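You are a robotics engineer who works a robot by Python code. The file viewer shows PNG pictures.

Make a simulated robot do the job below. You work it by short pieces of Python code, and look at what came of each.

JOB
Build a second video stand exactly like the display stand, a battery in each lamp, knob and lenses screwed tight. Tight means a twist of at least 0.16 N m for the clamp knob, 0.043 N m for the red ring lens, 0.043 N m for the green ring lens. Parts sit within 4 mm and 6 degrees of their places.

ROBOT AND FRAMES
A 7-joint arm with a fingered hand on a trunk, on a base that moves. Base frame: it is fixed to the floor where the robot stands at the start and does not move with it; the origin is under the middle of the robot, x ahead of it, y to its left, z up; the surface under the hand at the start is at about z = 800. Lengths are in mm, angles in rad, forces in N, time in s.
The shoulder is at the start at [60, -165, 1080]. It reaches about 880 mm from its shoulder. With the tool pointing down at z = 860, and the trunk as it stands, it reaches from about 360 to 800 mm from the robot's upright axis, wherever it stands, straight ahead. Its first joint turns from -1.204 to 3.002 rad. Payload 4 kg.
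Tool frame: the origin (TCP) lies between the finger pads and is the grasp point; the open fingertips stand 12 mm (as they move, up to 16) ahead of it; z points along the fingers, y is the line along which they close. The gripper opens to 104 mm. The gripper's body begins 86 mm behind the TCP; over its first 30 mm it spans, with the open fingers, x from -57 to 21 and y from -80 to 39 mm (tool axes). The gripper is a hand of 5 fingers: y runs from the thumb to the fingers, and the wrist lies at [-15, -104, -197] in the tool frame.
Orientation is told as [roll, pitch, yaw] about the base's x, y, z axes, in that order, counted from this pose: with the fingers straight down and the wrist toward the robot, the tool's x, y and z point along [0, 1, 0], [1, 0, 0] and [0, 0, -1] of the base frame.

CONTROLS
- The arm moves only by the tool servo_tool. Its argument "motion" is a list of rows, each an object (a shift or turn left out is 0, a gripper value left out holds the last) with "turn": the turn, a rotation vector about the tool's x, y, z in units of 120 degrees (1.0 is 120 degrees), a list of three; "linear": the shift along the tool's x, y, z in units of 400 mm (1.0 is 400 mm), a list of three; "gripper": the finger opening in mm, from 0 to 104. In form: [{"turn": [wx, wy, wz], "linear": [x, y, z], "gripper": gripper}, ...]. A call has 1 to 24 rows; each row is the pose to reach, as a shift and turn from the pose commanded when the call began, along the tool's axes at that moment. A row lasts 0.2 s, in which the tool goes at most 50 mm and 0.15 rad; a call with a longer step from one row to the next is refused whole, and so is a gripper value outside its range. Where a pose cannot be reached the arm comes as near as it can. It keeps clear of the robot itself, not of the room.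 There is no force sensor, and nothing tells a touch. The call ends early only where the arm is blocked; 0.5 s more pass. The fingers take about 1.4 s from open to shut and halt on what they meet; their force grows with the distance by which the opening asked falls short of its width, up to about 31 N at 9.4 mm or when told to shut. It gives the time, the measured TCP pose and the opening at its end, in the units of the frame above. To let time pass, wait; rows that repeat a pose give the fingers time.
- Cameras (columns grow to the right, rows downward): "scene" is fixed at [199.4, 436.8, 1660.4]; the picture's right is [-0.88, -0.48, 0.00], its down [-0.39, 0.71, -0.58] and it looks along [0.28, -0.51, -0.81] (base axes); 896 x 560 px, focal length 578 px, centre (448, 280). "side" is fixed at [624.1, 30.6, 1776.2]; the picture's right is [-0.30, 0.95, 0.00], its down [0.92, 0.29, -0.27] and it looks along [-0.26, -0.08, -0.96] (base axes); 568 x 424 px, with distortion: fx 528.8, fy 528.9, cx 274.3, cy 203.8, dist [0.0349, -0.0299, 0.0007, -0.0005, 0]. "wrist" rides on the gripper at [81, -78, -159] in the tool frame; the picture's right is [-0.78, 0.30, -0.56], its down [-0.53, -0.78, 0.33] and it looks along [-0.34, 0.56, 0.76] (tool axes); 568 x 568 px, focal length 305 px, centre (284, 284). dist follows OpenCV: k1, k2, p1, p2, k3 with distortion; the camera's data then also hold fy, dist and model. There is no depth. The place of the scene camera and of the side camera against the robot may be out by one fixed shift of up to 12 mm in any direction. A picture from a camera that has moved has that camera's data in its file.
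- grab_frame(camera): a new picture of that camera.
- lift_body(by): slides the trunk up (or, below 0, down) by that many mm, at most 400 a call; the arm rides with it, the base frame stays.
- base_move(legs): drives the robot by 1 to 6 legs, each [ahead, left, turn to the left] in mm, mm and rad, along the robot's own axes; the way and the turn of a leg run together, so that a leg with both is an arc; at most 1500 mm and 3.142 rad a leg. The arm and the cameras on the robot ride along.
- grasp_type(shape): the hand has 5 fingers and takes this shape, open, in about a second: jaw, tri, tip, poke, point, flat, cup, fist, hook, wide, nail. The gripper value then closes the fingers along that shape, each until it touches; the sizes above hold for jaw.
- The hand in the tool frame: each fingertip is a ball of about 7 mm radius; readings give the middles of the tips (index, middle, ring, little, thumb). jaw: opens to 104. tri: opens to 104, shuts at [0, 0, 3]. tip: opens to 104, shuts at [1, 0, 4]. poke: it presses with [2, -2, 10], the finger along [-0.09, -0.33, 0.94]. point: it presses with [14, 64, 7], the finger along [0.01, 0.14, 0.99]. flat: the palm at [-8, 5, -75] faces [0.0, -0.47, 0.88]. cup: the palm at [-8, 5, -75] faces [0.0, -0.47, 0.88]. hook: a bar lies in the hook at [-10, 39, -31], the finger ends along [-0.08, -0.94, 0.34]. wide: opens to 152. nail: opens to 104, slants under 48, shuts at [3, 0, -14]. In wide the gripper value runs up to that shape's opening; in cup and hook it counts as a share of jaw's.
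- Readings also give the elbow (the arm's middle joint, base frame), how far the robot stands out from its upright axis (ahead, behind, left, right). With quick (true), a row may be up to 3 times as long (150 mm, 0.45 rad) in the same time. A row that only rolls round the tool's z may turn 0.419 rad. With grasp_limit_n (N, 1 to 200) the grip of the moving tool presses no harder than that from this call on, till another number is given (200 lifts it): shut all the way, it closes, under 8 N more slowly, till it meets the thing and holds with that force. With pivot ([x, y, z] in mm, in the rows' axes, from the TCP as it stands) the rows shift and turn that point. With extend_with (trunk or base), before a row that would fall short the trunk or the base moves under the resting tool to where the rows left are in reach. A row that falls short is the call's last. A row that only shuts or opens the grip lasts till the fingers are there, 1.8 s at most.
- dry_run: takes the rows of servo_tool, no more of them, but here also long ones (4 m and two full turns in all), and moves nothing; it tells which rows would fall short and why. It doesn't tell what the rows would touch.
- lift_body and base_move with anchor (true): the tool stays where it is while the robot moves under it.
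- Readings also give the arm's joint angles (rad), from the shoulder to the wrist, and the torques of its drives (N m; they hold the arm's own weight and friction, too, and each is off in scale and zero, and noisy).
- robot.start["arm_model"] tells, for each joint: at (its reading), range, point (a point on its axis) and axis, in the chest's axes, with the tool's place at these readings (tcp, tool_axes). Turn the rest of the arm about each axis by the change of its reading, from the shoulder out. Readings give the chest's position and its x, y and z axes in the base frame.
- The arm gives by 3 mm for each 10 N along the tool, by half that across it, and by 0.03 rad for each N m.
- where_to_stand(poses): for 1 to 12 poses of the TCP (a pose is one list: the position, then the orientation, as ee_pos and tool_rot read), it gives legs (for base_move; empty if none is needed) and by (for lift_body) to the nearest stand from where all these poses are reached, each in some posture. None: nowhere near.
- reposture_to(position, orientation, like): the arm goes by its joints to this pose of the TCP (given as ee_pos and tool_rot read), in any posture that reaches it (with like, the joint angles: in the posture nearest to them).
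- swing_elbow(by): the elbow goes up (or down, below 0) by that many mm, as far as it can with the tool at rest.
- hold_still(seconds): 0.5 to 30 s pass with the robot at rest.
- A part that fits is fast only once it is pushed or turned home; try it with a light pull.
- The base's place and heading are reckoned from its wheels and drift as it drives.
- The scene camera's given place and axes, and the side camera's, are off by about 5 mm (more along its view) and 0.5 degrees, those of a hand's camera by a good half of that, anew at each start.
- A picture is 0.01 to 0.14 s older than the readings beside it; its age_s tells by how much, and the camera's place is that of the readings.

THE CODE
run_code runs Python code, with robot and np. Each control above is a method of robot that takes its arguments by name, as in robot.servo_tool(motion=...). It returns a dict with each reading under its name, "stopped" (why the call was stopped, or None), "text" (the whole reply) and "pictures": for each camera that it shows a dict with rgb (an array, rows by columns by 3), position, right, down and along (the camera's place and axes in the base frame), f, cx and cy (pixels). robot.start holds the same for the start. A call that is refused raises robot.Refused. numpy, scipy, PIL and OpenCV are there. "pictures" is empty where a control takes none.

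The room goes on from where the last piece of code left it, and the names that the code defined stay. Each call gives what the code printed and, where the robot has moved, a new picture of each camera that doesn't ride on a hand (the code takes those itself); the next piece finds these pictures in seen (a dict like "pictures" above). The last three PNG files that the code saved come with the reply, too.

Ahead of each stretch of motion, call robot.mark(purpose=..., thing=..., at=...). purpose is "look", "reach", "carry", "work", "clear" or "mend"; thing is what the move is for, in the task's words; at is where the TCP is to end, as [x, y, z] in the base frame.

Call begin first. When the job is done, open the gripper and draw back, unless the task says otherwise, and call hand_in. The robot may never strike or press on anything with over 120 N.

Request:
begin()

```text
The code runs in /workdir/runs/start0.
time_s: 0.0
ee_pos: [255.1, 180.5, 1046.1]
tool_rot: [0.001, 0.002, 0.001]
opening: 103.6
shape: jaw
fingertips: [[5.7, 57.7, 2.6], [-11.9, 59.5, 3.9], [-27.9, 58.9, 0.3], [-43.5, 57.2, -19.3], [-0.5, -59.5, 2.3]]
joint angles: [2.204, -0.14, -1.316, 2.04, 1.677, -1.805, 2.19]
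joint torques: [9.19, 4.14, 6.08, -4.46, -0.62, -0.54, 0.15]
elbow: [323.8, -100.4, 1280.4]
trunk travel left (down, up): [-575.0, 335.0]
robot x, y, heading: [-1.9, -0.2, 0.003]
stands out: [410.0, 240.0, 240.0, 240.0]
chest position: [2.1, 0.1, 1080.6]
chest axes: [[1.0, 0.0, -0.0017], [0.0, 1.0, 0.0002], [0.0017, -0.0002, 1.0]]
at 0 s; pictures: scene, side
```

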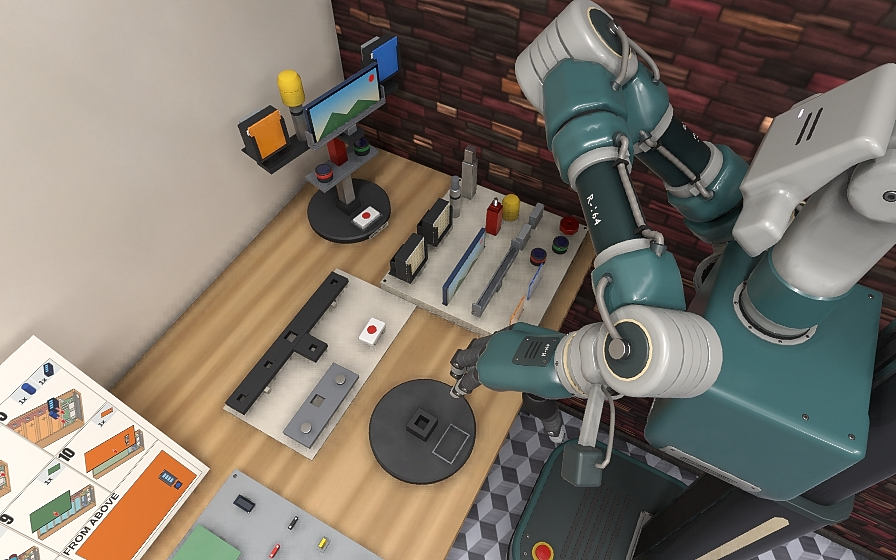

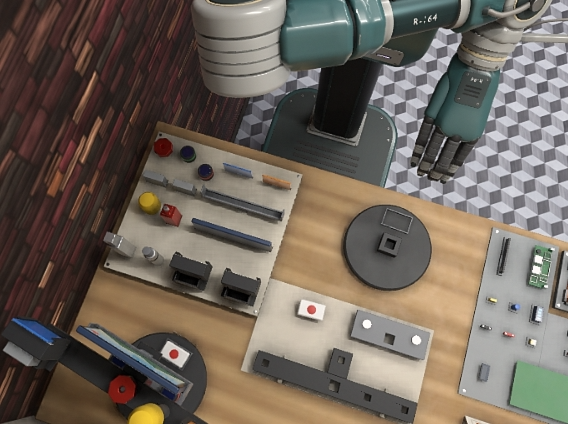

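```python
from PIL import Image
import cv2, json
print(robot.start.keys())
for k,v in robot.start.items():
    if k not in('pictures',): print(k, v)
P=robot.start['pictures']
for c,p in P.items():
    print(c,{k:(v if k!='rgb' else v.shape) for k,v in p.items()})
def crop(img,x0,y0,x1,y1,s,name):
    im=Image.fromarray(img[y0:y1,x0:x1]).resize(((x1-x0)*s,(y1-y0)*s),Image.BICUBIC); im.save(name)
crop(P['scene']['rgb'],220,20,430,260,5,'a.png')
crop(P['scene']['rgb'],370,130,610,350,5,'b.png')
w=robot.grab_frame(camera='wrist')
print(w.keys())
Image.fromarray(w['pictures']['wrist']['rgb']).resize((1136,1136),Image.BICUBIC).save('c.png')
print({k:v for k,v in w['pictures']['wrist'].items() if k!='rgb'})
```

```text
dict_keys(['stopped', 'text', 'time_s', 'ee_pos', 'tool_rot', 'opening', 'shape', 'fingertips', 'joint angles', 'joint torques', 'elbow', 'trunk travel left (down, up)', 'robot x, y, heading', 'stands out', 'chest position', 'chest axes', 'pictures', 'arm_model'])
stopped None
text time_s: 0.0
ee_pos: [255.1, 180.5, 1046.1]
tool_rot: [0.001, 0.002, 0.001]
opening: 103.6
shape: jaw
fingertips: [[5.7, 57.7, 2.6], [-11.9, 59.5, 3.9], [-27.9, 58.9, 0.3], [-43.5, 57.2, -19.3], [-0.5, -59.5, 2.3]]
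joint angles: [2.204, -0.14, -1.316, 2.04, 1.677, -1.805, 2.19]
joint torques: [9.19, 4.14, 6.08, -4.46, -0.62, -0.54, 0.15]
elbow: [323.8, -100.4, 1280.4]
trunk travel left (down, up): [-575.0, 335.0]
robot x, y, heading: [-1.9, -0.2, 0.003]
stands out: [410.0, 240.0, 240.0, 240.0]
chest position: [2.1, 0.1, 1080.6]
chest axes: [[1.0, 0.0, -0.0017], [0.0, 1.0, 0.0002], [0.0017, -0.0002, 1.0]]
time_s 0.0
ee_pos [255.1, 180.5, 1046.1]
tool_rot [0.001, 0.002, 0.001]
opening 103.6
shape jaw
fingertips [[5.7, 57.7, 2.6], [-11.9, 59.5, 3.9], [-27.9, 58.9, 0.3], [-43.5, 57.2, -19.3], [-0.5, -59.5, 2.3]]
joint angles [2.204, -0.14, -1.316, 2.04, 1.677, -1.805, 2.19]
joint torques [9.19, 4.14, 6.08, -4.46, -0.62, -0.54, 0.15]
elbow [323.8, -100.4, 1280.4]
trunk travel left (down, up) [-575.0, 335.0]
robot x, y, heading [-1.9, -0.2, 0.003]
stands out [410.0, 240.0, 240.0, 240.0]
chest position [2.1, 0.1, 1080.6]
chest axes [[1.0, 0.0, -0.0017], [0.0, 1.0, 0.0002], [0.0017, -0.0002, 1.0]]
arm_model {'at': [2.20487, -0.13928, -1.31511, 2.03994, 1.67761, -1.8045, 2.18986], 'range': [[-1.15192, 2.96706], [-0.40143, 2.56563], [-2.56563, 2.56563], [0.03491, 2.51327], [-2.86234, 2.86234], [-2.00713, 2.00713], [-3.00197, 3.00197]], 'point': [[58.1, -94.8, 0.0], [58.1, -164.8, 0.0], [139.4, -150.6, 60.0], [323.9, -98.4, 202.4], [275.3, -6.1, 198.1], [146.8, 166.2, 164.2], [180.0, 166.2, 120.4]], 'axis': [[0.0, -1.0, 0.0002], [0.5938, -0.0002, -0.8046], [0.7968, 0.1389, 0.588], [-0.5463, -0.2502, 0.7994], [-0.5905, 0.7919, -0.1557], [0.6489, 0.5806, 0.4919], [0.6036, 0.0009, -0.7973]], 'slides': [False, False, False, False, False, False, False], 'tcp': [251.7, 181.4, -32.8], 'tool_axes': [[-0.0009, 1.0, 0.0005], [1.0, 0.0009, 0.0022], [0.0022, 0.0005, -1.0]]}
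scene {'position': array([ 199.4,  436.8, 1660.4]), 'right': array([-0.8781, -0.4785,  0.    ]), 'down': array([-0.3892,  0.7141, -0.5819]), 'along': array([ 0.2785, -0.511 , -0.8133]), 'f': 577.9, 'cx': 448.0, 'cy': 280.0, 'age_s': 0.093, 'rgb': (560, 896, 3)}
wrist {'position': array([ 176.5,  260.5, 1207. ]), 'right': array([ 0.2971, -0.7761,  0.5563]), 'down': array([-0.7772, -0.5351, -0.3313]), 'along': array([ 0.5547, -0.3339, -0.7621]), 'f': 304.7, 'cx': 284.0, 'cy': 284.0, 'age_s': 0.101, 'rgb': (568, 568, 3)}
side {'position': array([ 624.1,   30.6, 1776.2]), 'right': array([-0.3022,  0.9533,  0.    ]), 'down': array([ 0.917 ,  0.2907, -0.2731]), 'along': array([-0.2603, -0.0825, -0.962 ]), 'f': 528.8, 'cx': 274.3, 'cy': 203.8, 'fy': 528.9, 'dist': array([ 0.0349, -0.0299,  0.0007, -0.0005,  0.    ]), 'model': 'radial', 'age_s': 0.097, 'rgb': (424, 568, 3)}
dict_keys(['stopped', 'text', 'taken', 'pictures'])
{'position': array([ 176.5,  260.5, 1207. ]), 'right': array([ 0.2971, -0.7761,  0.5563]), 'down': array([-0.7772, -0.5351, -0.3313]), 'along': array([ 0.5547, -0.3339, -0.7621]), 'f': 304.7, 'cx': 284.0, 'cy': 284.0, 'age_s': 0.101}
at 0 s; pictures: a.png, b.png, c.png
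```

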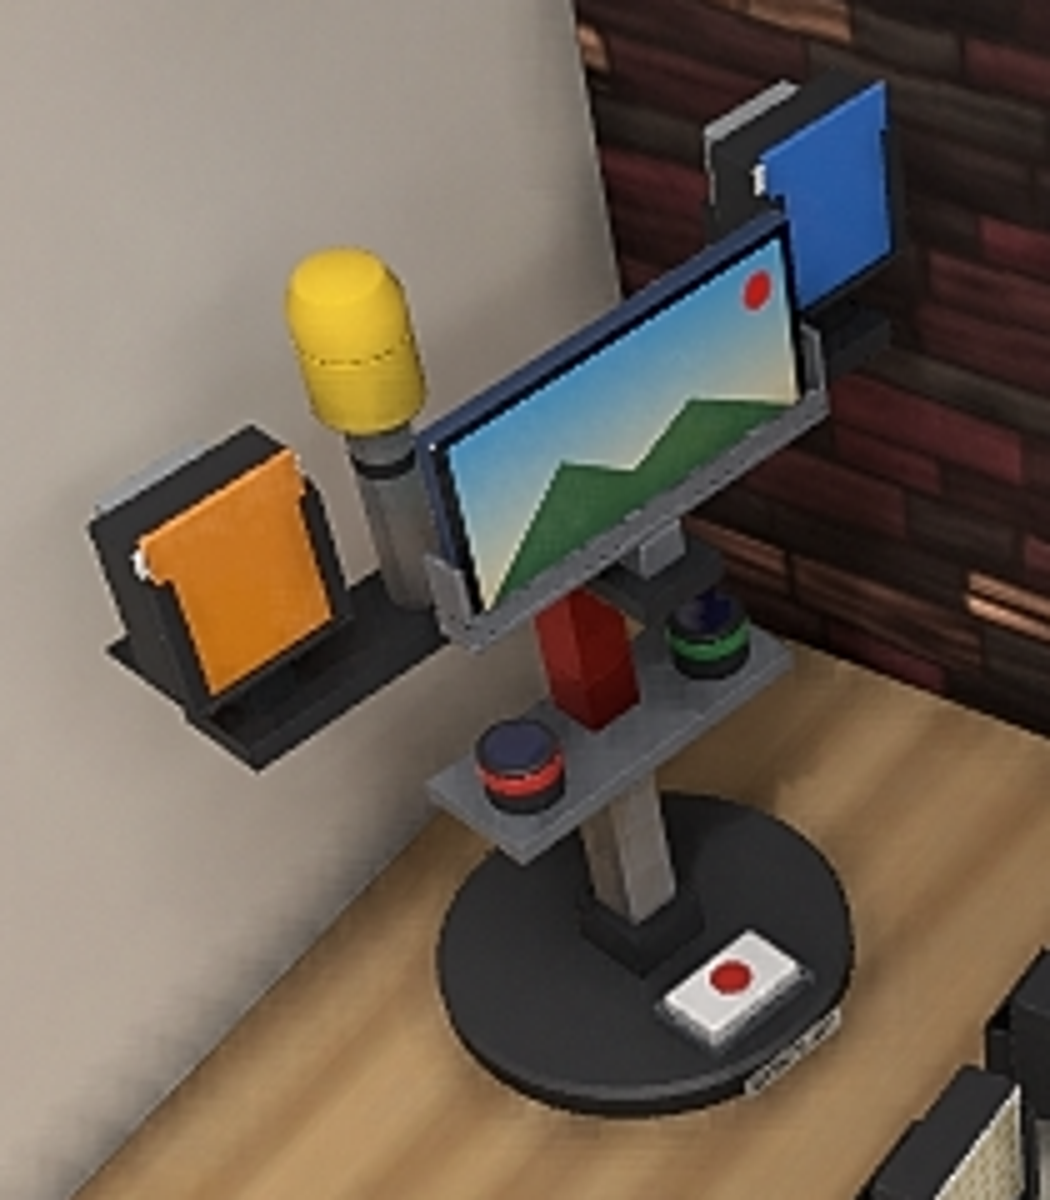

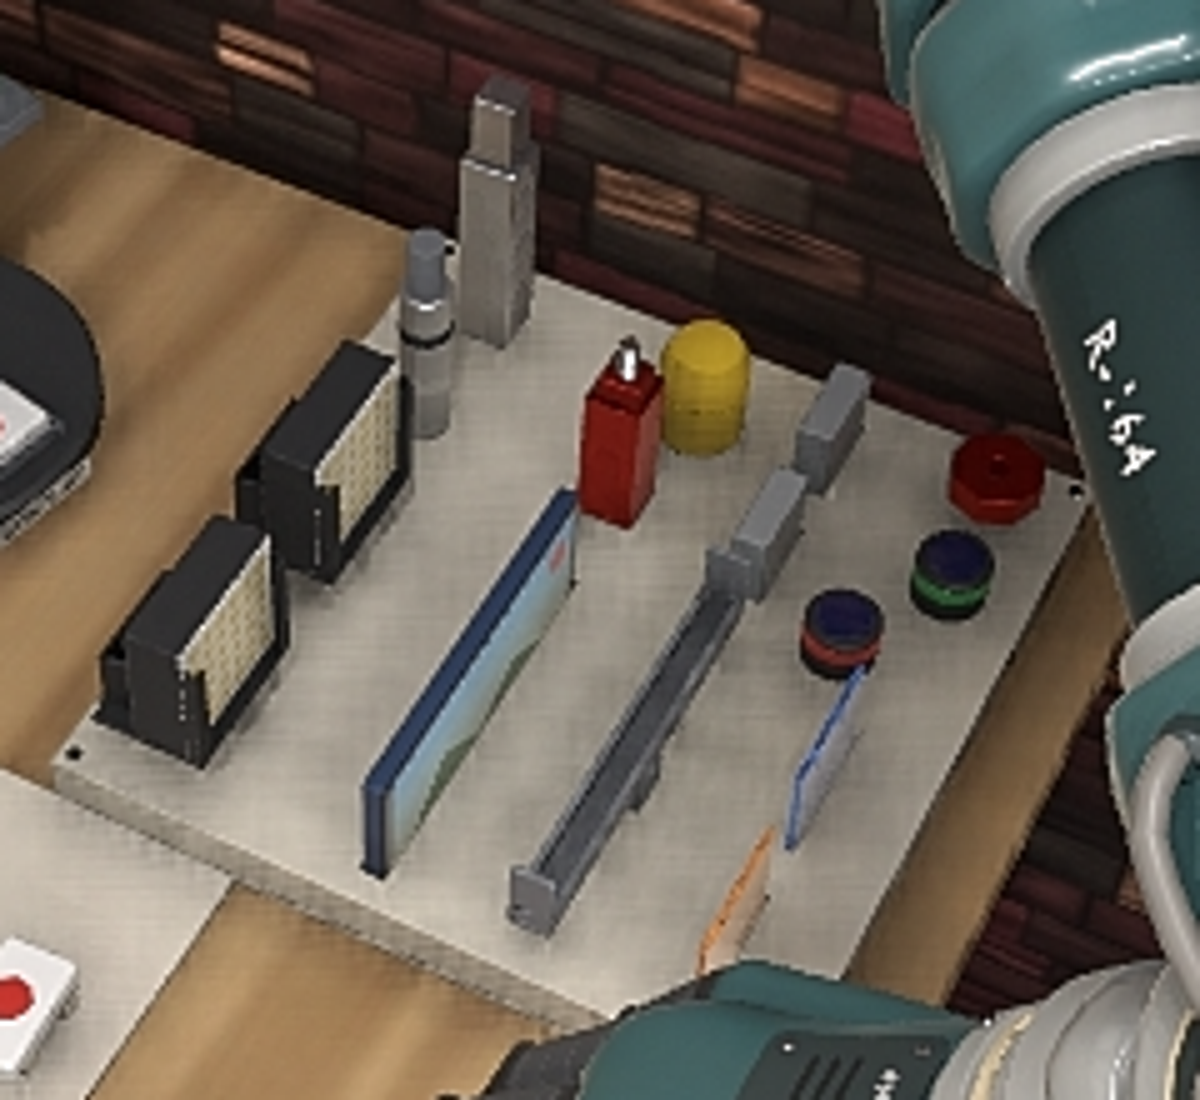

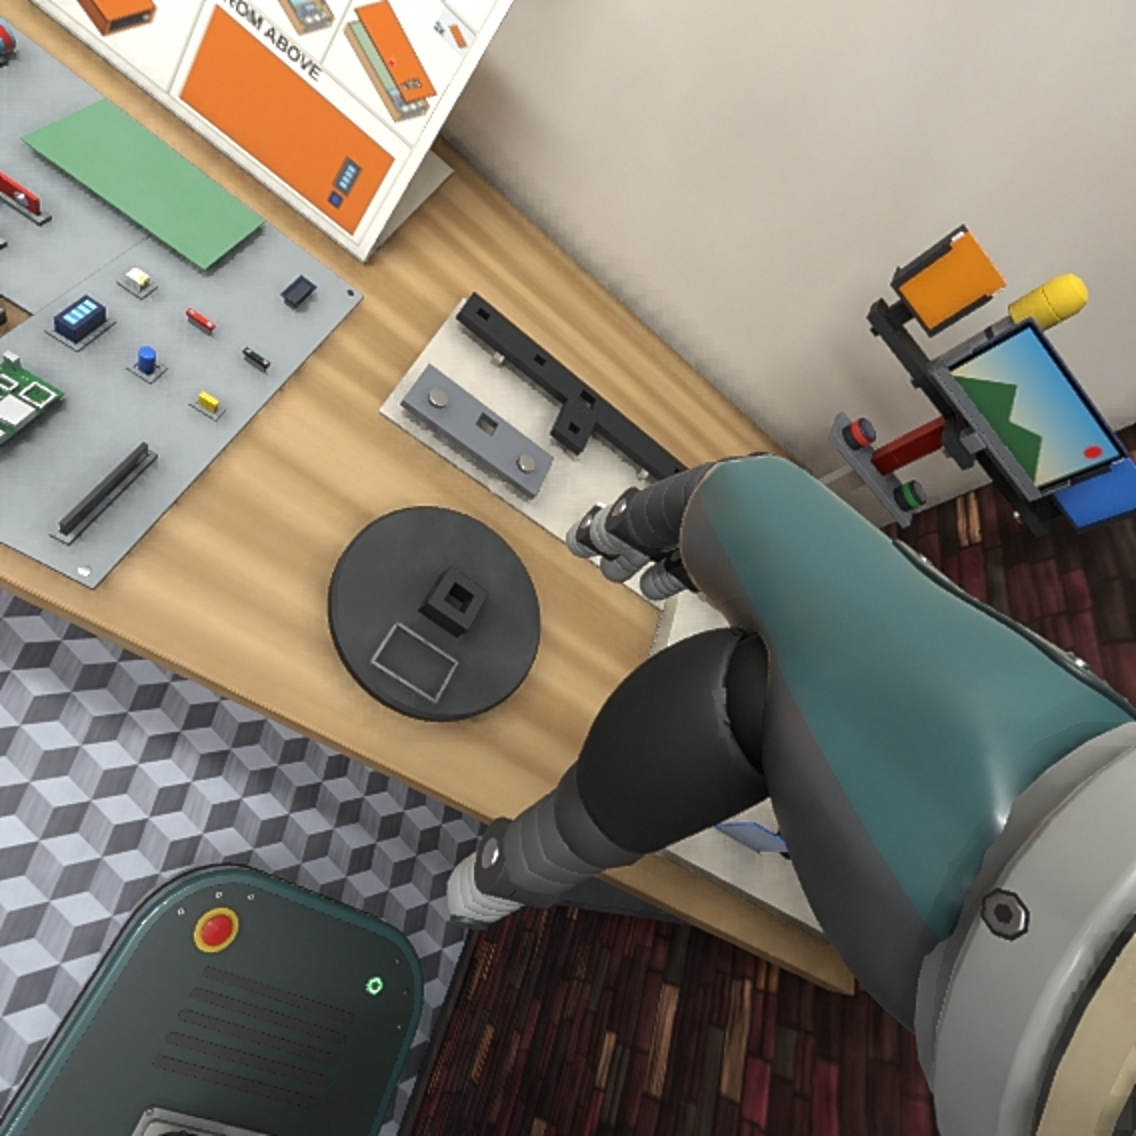

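```python
crop(P['side']['rgb'],90,110,320,320,5,'a.png')
crop(P['side']['rgb'],0,290,240,424,5,'b.png')
crop(P['scene']['rgb'],210,255,490,495,4,'c.png')
```

```text
at 0 s; pictures: a.png, b.png, c.png
```

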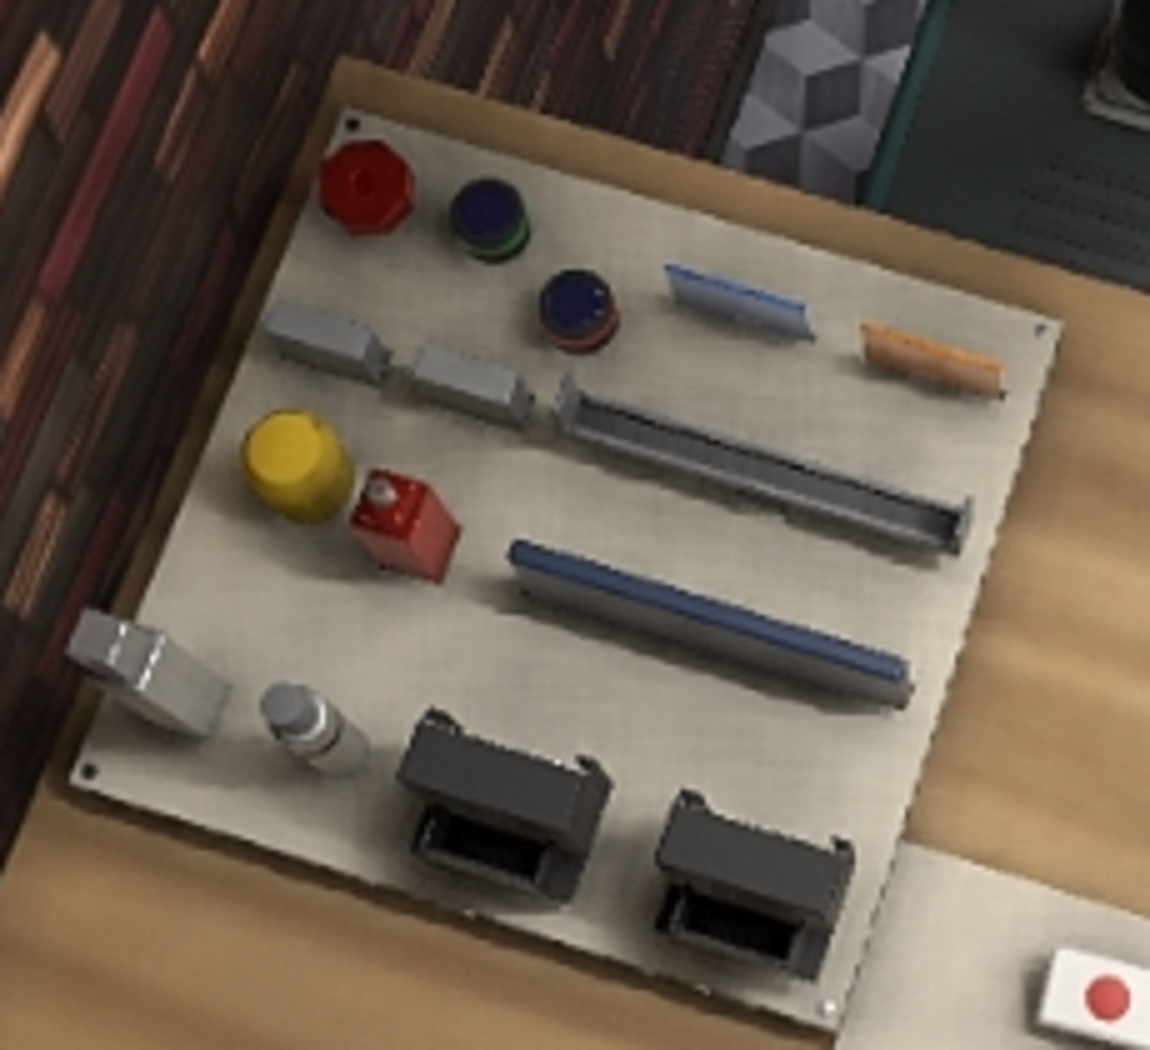

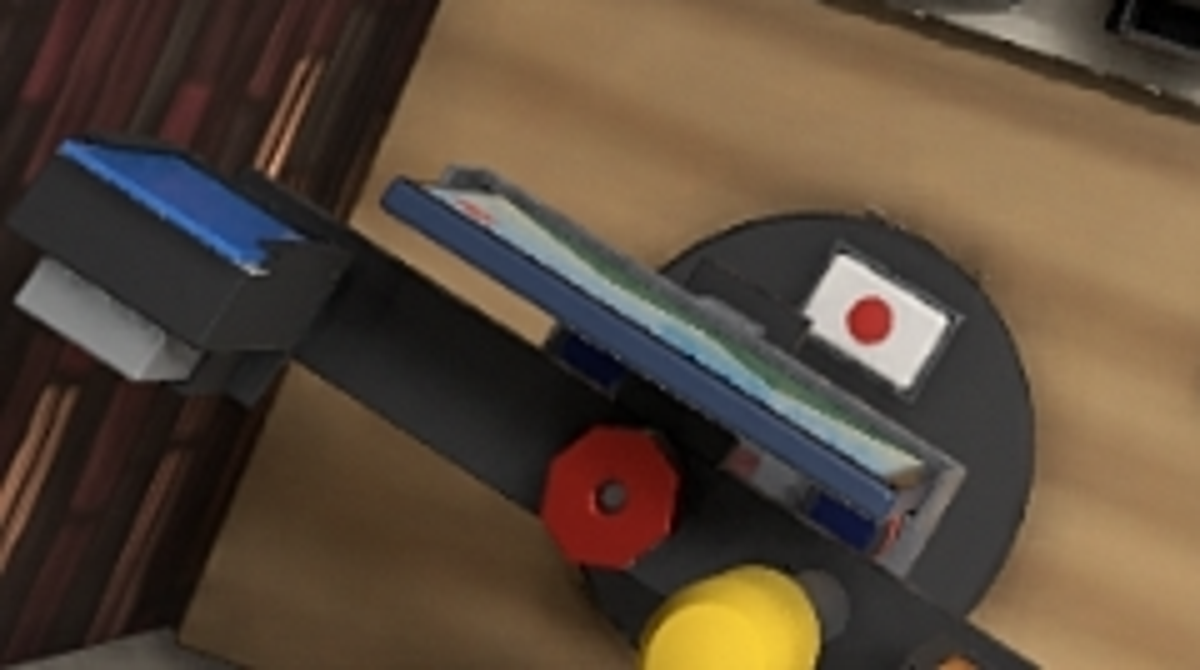

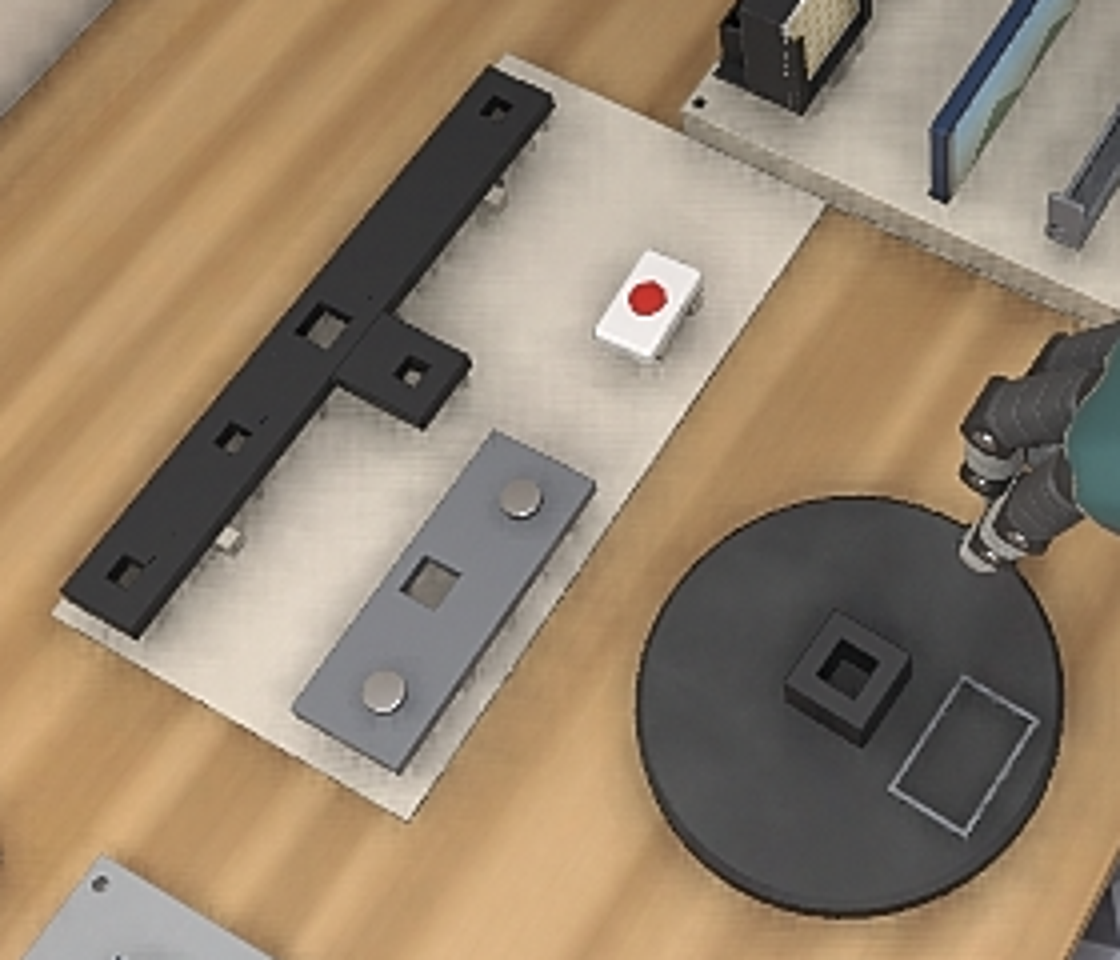

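```python
lib=r'''
import numpy as np, cv2, json, pickle
from PIL import Image, ImageDraw
from scipy.spatial.transform import Rotation as Rot
from scipy.optimize import least_squares
R0=np.array([[0,1,0],[1,0,0],[0,0,-1.]]).T
def rpy2R(r): return Rot.from_euler('xyz',r).as_matrix()@R0
def R2rpy(R): return Rot.from_matrix(R@R0.T).as_euler('xyz')
def camR(c):
    M=np.array([c['right'],c['down'],c['along']],float)
    u,s,vt=np.linalg.svd(M); return u@vt
def proj(c,X):
    X=np.asarray(X,float); q=(X-c['position'])@camR(c).T
    x=q[...,0]/q[...,2]; y=q[...,1]/q[...,2]
    if c.get('dist') is not None:
        k1,k2,p1,p2,k3=c['dist']; r2=x*x+y*y; d=1+k1*r2+k2*r2**2+k3*r2**3
        x,y=x*d+2*p1*x*y+p2*(r2+2*x*x), y*d+p1*(r2+2*y*y)+2*p2*x*y
    return np.stack([c['cx']+c['f']*x,c['cy']+c.get('fy',c['f'])*y],-1)
def ray(c,uv):
    x=(uv[0]-c['cx'])/c['f']; y=(uv[1]-c['cy'])/c.get('fy',c['f'])
    if c.get('dist') is not None:
        k1,k2,p1,p2,k3=c['dist']; x0,y0=x,y
        for i in range(10):
            r2=x*x+y*y; d=1+k1*r2+k2*r2**2+k3*r2**3
            x,y=(x0-(2*p1*x*y+p2*(r2+2*x*x)))/d,(y0-(p1*(r2+2*y*y)+2*p2*x*y))/d
    v=camR(c).T@np.array([x,y,1]); return v/np.linalg.norm(v)
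def onz(c,uv,z):
    d=ray(c,uv); return c['position']+d*(z-c['position'][2])/d[2]
def tri(obs):
    A=np.zeros((3,3));b=np.zeros(3)
    for c,uv in obs:
        d=ray(c,uv);M=np.eye(3)-np.outer(d,d);A+=M;b+=M@c['position']
    X=np.linalg.solve(A,b)
    return X,[np.round(proj(c,X)-uv,1) for c,uv in obs]
# pixel coordinates: (0,0) is the top-left CORNER of the picture
def zoom(c,x0,y0,x1,y1,s,name=None,pts=None,lines=None,gamma=1.0,step=10):
    img=c['rgb']
    if gamma!=1: img=(255*(img/255.)**gamma).astype(np.uint8)
    x0,y0,x1,y1=map(int,(x0,y0,x1,y1))
    im=Image.fromarray(img).crop((x0,y0,x1,y1)).resize(((x1-x0)*s,(y1-y0)*s),Image.BICUBIC)
    d=ImageDraw.Draw(im)
    if step:
        for x in range(-(-x0//step)*step,x1,step):
            d.line([((x-x0)*s,0),((x-x0)*s,8)],fill=(0,255,255)); d.text(((x-x0)*s+2,8),str(x),fill=(0,255,255))
        for y in range(-(-y0//step)*step,y1,step):
            d.line([(0,(y-y0)*s),(8,(y-y0)*s)],fill=(0,255,255)); d.text((10,(y-y0)*s-5),str(y),fill=(0,255,255))
    if pts is not None:
        for X in pts:
            u=proj(c,X) if len(X)==3 else X
            a=((u[0]-x0)*s,(u[1]-y0)*s); d.ellipse([a[0]-2,a[1]-2,a[0]+2,a[1]+2],outline=(255,0,255))
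    if lines is not None:
        for i,L in enumerate(lines):
            u=proj(c,np.array(L)); d.line([((a-x0)*s,(b-y0)*s) for a,b in u],fill=(0,255,0))
    if name: im.save(name)
    return im
def rect(c,z,xr,yr,s,name=None,gamma=1.0,step=20,lines=None):
    # view from above: picture up = +x, picture left = +y
    xs=xr[1]-(np.arange(int((xr[1]-xr[0])*s))+.5)/s; ys=yr[1]-(np.arange(int((yr[1]-yr[0])*s))+.5)/s
    X=np.stack([xs[:,None]+0*ys[None],ys[None]+0*xs[:,None],np.full((len(xs),len(ys)),z)],-1)
    uv=(proj(c,X)-.5).astype(np.float32)
    img=cv2.remap(c['rgb'],uv[...,0],uv[...,1],cv2.INTER_CUBIC)
    if gamma!=1: img=(255*(img/255.)**gamma).astype(np.uint8)
    im=Image.fromarray(img); d=ImageDraw.Draw(im)
    if step:
      for x in np.arange(np.ceil(xr[0]/step)*step,xr[1],step):
        d.text((2,(xr[1]-x)*s-5),'%d'%x,fill=(0,255,255))
        for y in np.arange(np.ceil(yr[0]/step)*step,yr[1],step):
            a,b=(yr[1]-y)*s,(xr[1]-x)*s; d.line([(a-2,b),(a+2,b)],fill=(0,255,255)); d.line([(a,b-2),(a,b+2)],fill=(0,255,255))
      for y in np.arange(np.ceil(yr[0]/step)*step,yr[1],step): d.text(((yr[1]-y)*s-8,2),'%d'%y,fill=(0,255,255))
    if lines is not None:
        for L in lines: d.line([((yr[1]-p[1])*s,(xr[1]-p[0])*s) for p in L],fill=(0,255,0))
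    if name: im.save(name)
    return im
'''
open('lib.py','w').write(lib); exec(lib)
np.set_printoptions(precision=2,suppress=True,linewidth=150)
S0,D0,W0=P['scene'],P['side'],P['wrist']
zoom(S0,210,255,490,495,4,'a.png')
zoom(D0,230,190,450,424,5,'b.png')
zoom(W0,150,130,370,370,5,'c.png')
```

```text
at 0 s; pictures: a.png, b.png, c.png
```

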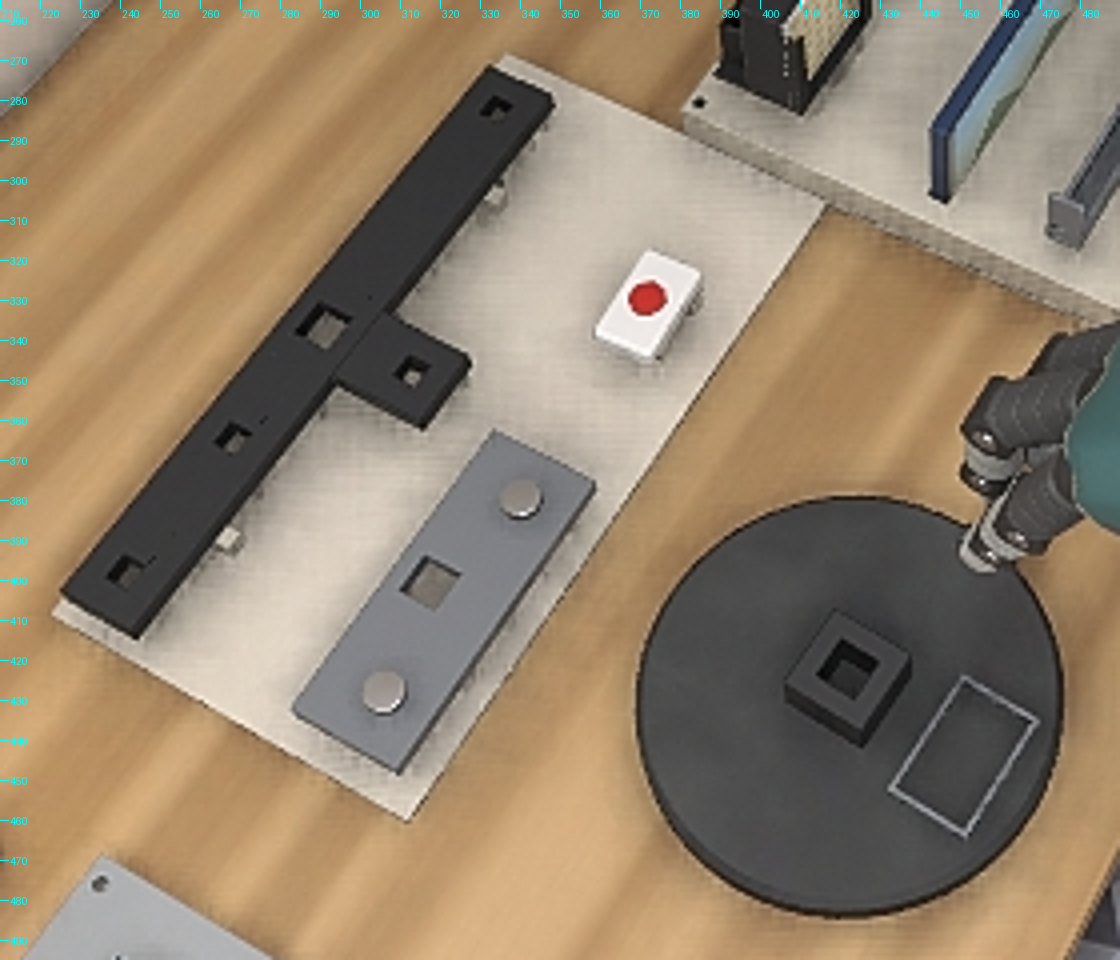

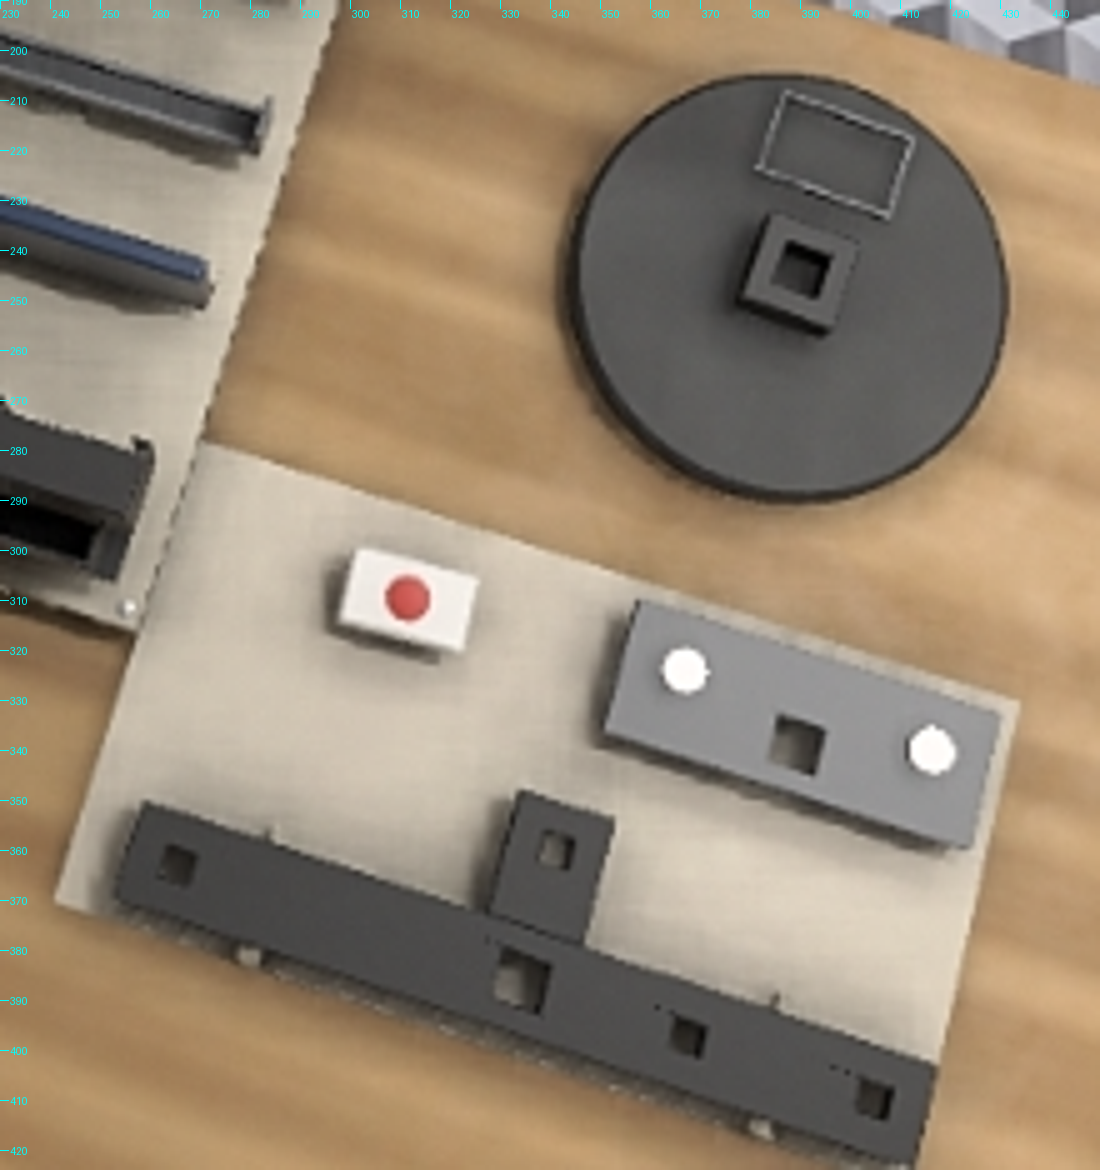

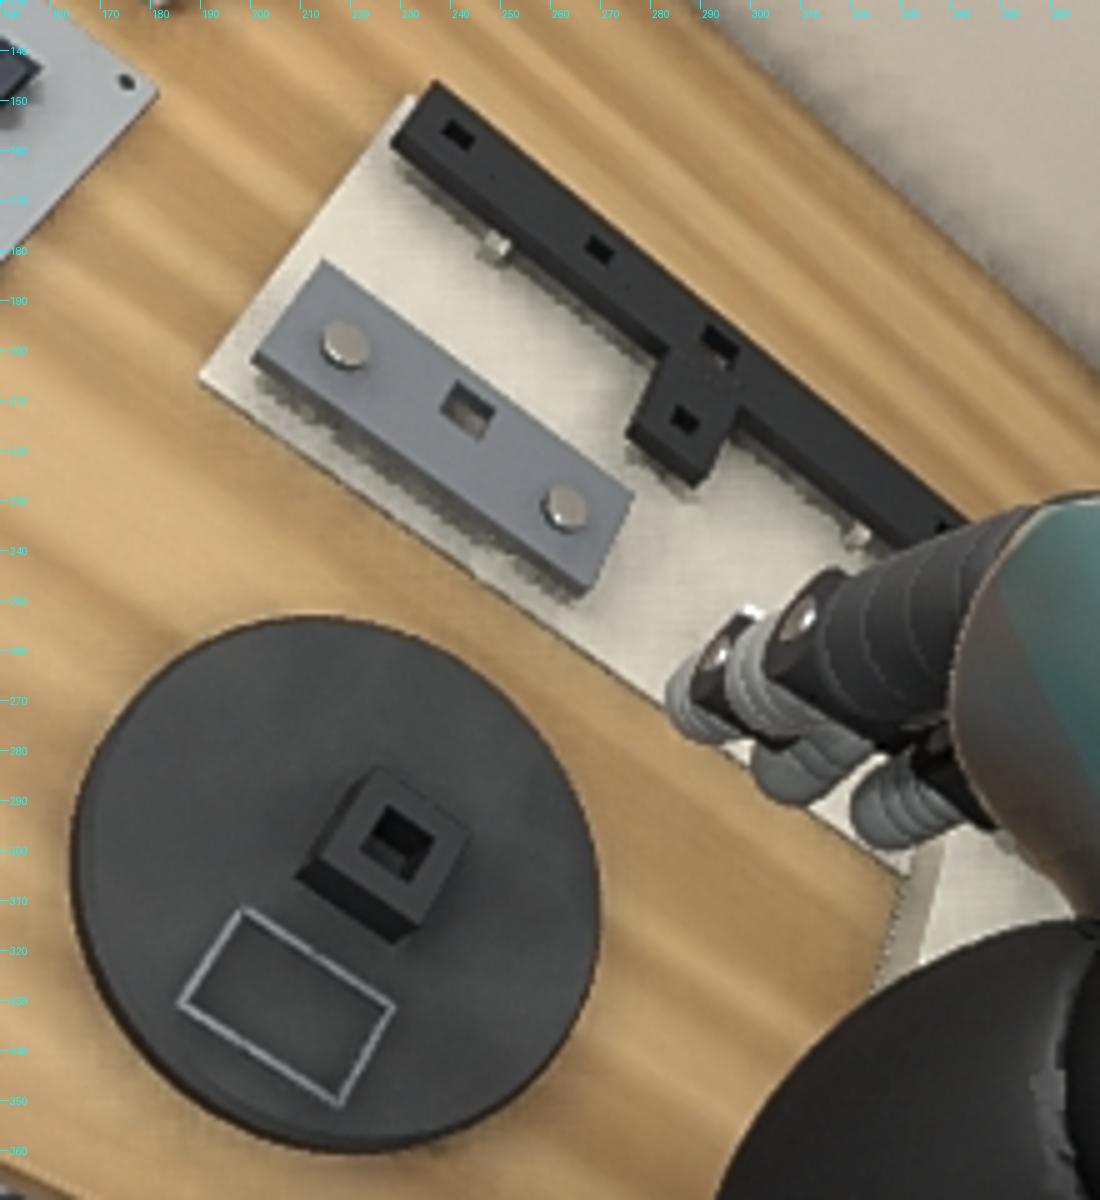

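```python
s=lambda a,b:(210+a/4,255+b/4); d=lambda a,b:(230+a/5,190+b/5); w=lambda a,b:(150+a/5,130+b/5)
F={
'fr_pm':dict(S=s(964,677),D=d(757,167),W=w(394,1007)),
'fr_mm':dict(S=s(1039,721),D=d(785,92),W=w(340,1105)),
'fr_mp':dict(S=s(965,836),D=d(914,140),W=w(180,1003)),
'fr_pp':dict(S=s(890,789),D=d(889,217),W=w(245,909)),
'stud_m':dict(S=s(520,497),D=d(686,670),W=w(566,508)),
'stud_p':dict(S=s(383,690),D=d(932,750),W=w(346,343)),
'sh_pm':dict(S=s(494,431),D=d(603,731),W=w(634,495)),
'sh_mm':dict(S=s(596,484),D=d(638,600),W=w(588,586)),
'sh_mp':dict(S=s(400,768),D=d(1001,714),W=w(251,355)),
'sh_pp':dict(S=s(293,709),D=d(971,846),W=w(323,260)),
'sh_hole':dict(S=s(431,581),D=d(797,744),W=w(468,410)),
'mat_mp':dict(S=s(409,820),D=d(1019,702),W=w(199,376)),
'mat_mm':dict(S=s(826,205),D=d(203,440),W=w(906,873)),
'mat_pm':dict(S=s(507,54),D=d(55,902)),
'mat_pp':dict(S=s(52,612),W=w(410,95)),
'h_p':dict(S=s(125,571),D=d(875,1099),W=w(458,134)),
'h_mic':dict(S=s(233,437),D=d(688,1036),W=w(599,249)),
'h_c':dict(S=s(323,325),D=d(523,981),W=w(720,345)),
'h_m':dict(S=s(496,108),D=d(178,864)),
'h_nose':dict(S=s(412,371),D=d(557,849),W=w(684,420)),
'sock':dict(S=s(848,668),D=d(802,270),W=w(397,843)),
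'dot':dict(S=s(647,298),D=d(408,598)),
'gscrew':dict(S=s(100,883),W=w(126,81)),
'tr_pp':dict(S=s(699,102),D=(255.6,311.6)),
'tr_mm':dict(S=(585.2,228),D=(160.4,134.8)),
'tr_pm':dict(S=(460,179.6),D=(107.8,264.2)),
'ddot':dict(S=(366,215.2),D=(174,354.2)),
'phdot':dict(S=(220+757/5,20+290/5),W=(1093/2,452/2)),
}
C0=dict(S=S0,D=D0,W=W0)
for k,o in F.items():
    X,r=tri([(C0[c],np.array(u)) for c,u in o.items()]); print(k,X,r)
zoom(S0,430,320,580,450,7,'a.png',pts=[np.array(robot.start['ee_pos'])+rpy2R(robot.start['tool_rot'])@np.array(t) for t in robot.start['fingertips']])
zoom(D0,390,90,500,200,8,'b.png',pts=[np.array(robot.start['ee_pos'])+rpy2R(robot.start['tool_rot'])@np.array(t) for t in robot.start['fingertips']])
zoom(W0,200,230,400,480,4,'c.png',pts=[np.array(robot.start['ee_pos'])+rpy2R(robot.start['tool_rot'])@np.array(t) for t in robot.start['fingertips']])
```

```text
fr_pm [344.13 146.17 825.03] [array([5. , 3.7]), array([-1.7,  0.2]), array([ 1.8, -6. ])]
fr_mm [312.39 148.58 825.98] [array([4.3, 3.7]), array([-1.7, -0.3]), array([ 2. , -6.2])]
fr_mp [316.05 198.5  824.98] [array([4.8, 3.6]), array([-1.9, -0.1]), array([ 1.8, -6.5])]
fr_pp [347.59 196.11 824.4 ] [array([5.3, 3.6]), array([-2.2,  0.1]), array([ 1.3, -6.7])]
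stud_m [529.91 165.98 827.08] [array([5.8, 4.4]), array([-2.8,  1.3]), array([ 1.4, -5.5])]
stud_p [530.57 254.6  825.9 ] [array([6.1, 4.1]), array([-2.6,  1.8]), array([ 1.1, -5.5])]
sh_pm [558.29 144.74 821.94] [array([5.6, 4. ]), array([-2.6,  1.4]), array([ 1.1, -5.1])]
sh_mm [510.52 145.15 821.83] [array([4.8, 3.9]), array([-2.2,  1. ]), array([ 1.4, -4.6])]
sh_mp [509.98 275.53 818.77] [array([5.6, 4.8]), array([-3. ,  1.2]), array([ 1.5, -5.7])]
sh_pp [557.41 275.44 821.81] [array([6.2, 3.9]), array([-2.7,  1.8]), array([ 0.7, -5.5])]
sh_hole [542.16 210.03 822.71] [array([5.6, 4.1]), array([-2.6,  1.5]), array([ 1.2, -5.2])]
mat_mp [502.11 285.46 803.16] [array([5.6, 3.7]), array([-2.6,  1.4]), array([ 0.7, -5.4])]
mat_mm [500.93 -19.7  808.05] [array([5. , 3.9]), array([-2.2,  0.7]), array([ 1.3, -4.8])]
mat_pm [667.98 -13.2  831.53] [array([ 1.7, -0.4]), array([0.9, 1.7])]
mat_pp [705.76 280.71 765.23] [array([-0.3,  1.4]), array([1.1, 0.2])]
h_p [647.12 262.91 823.65] [array([6.4, 4.1]), array([-2.7,  2.4]), array([ 0.9, -5.2])]
h_mic [646.71 198.02 824.46] [array([6. , 4.2]), array([-2.7,  2.1]), array([ 1.1, -4.9])]
h_c [646.34 139.83 825.96] [array([5.7, 4. ]), array([-2.8,  1.7]), array([ 1. , -4.8])]
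h_m [643.65  23.45 851.71] [array([ 2. , -0.5]), array([1., 2.])]
h_nose [601.6  139.76 825.13] [array([5.7, 4.2]), array([-2.6,  1.7]), array([ 1.3, -4.8])]
sock [380.77 168.99 838.41] [array([5. , 4.2]), array([-2.1,  0.5]), array([ 2. , -5.8])]
dot [536.37  71.59 850.01] [array([ 1.7, -0.5]), array([0.8, 1.5])]
gscrew [612.32 358.   768.24] [array([-0.1,  2.5]), array([2.2, 0.2])]
tr_pp [568.7  -19.21 853.63] [array([ 1.5, -0.4]), array([0.7, 1.4])]
tr_mm [ 310.71 -293.17  854.01] [array([-0.,  0.]), array([-0., -0.])]
tr_pm [ 568.13 -290.7   858.12] [array([ 0.5, -0.2]), array([0.2, 0.5])]
ddot [ 675.99 -126.15  858.95] [array([ 1.6, -0.5]), array([0.8, 1.7])]
phdot [ 697.04 -223.1  1087.01] [array([ 2.3, -1.2]), array([-1.9, -1.7])]
at 0 s; pictures: a.png, b.png, c.png
```

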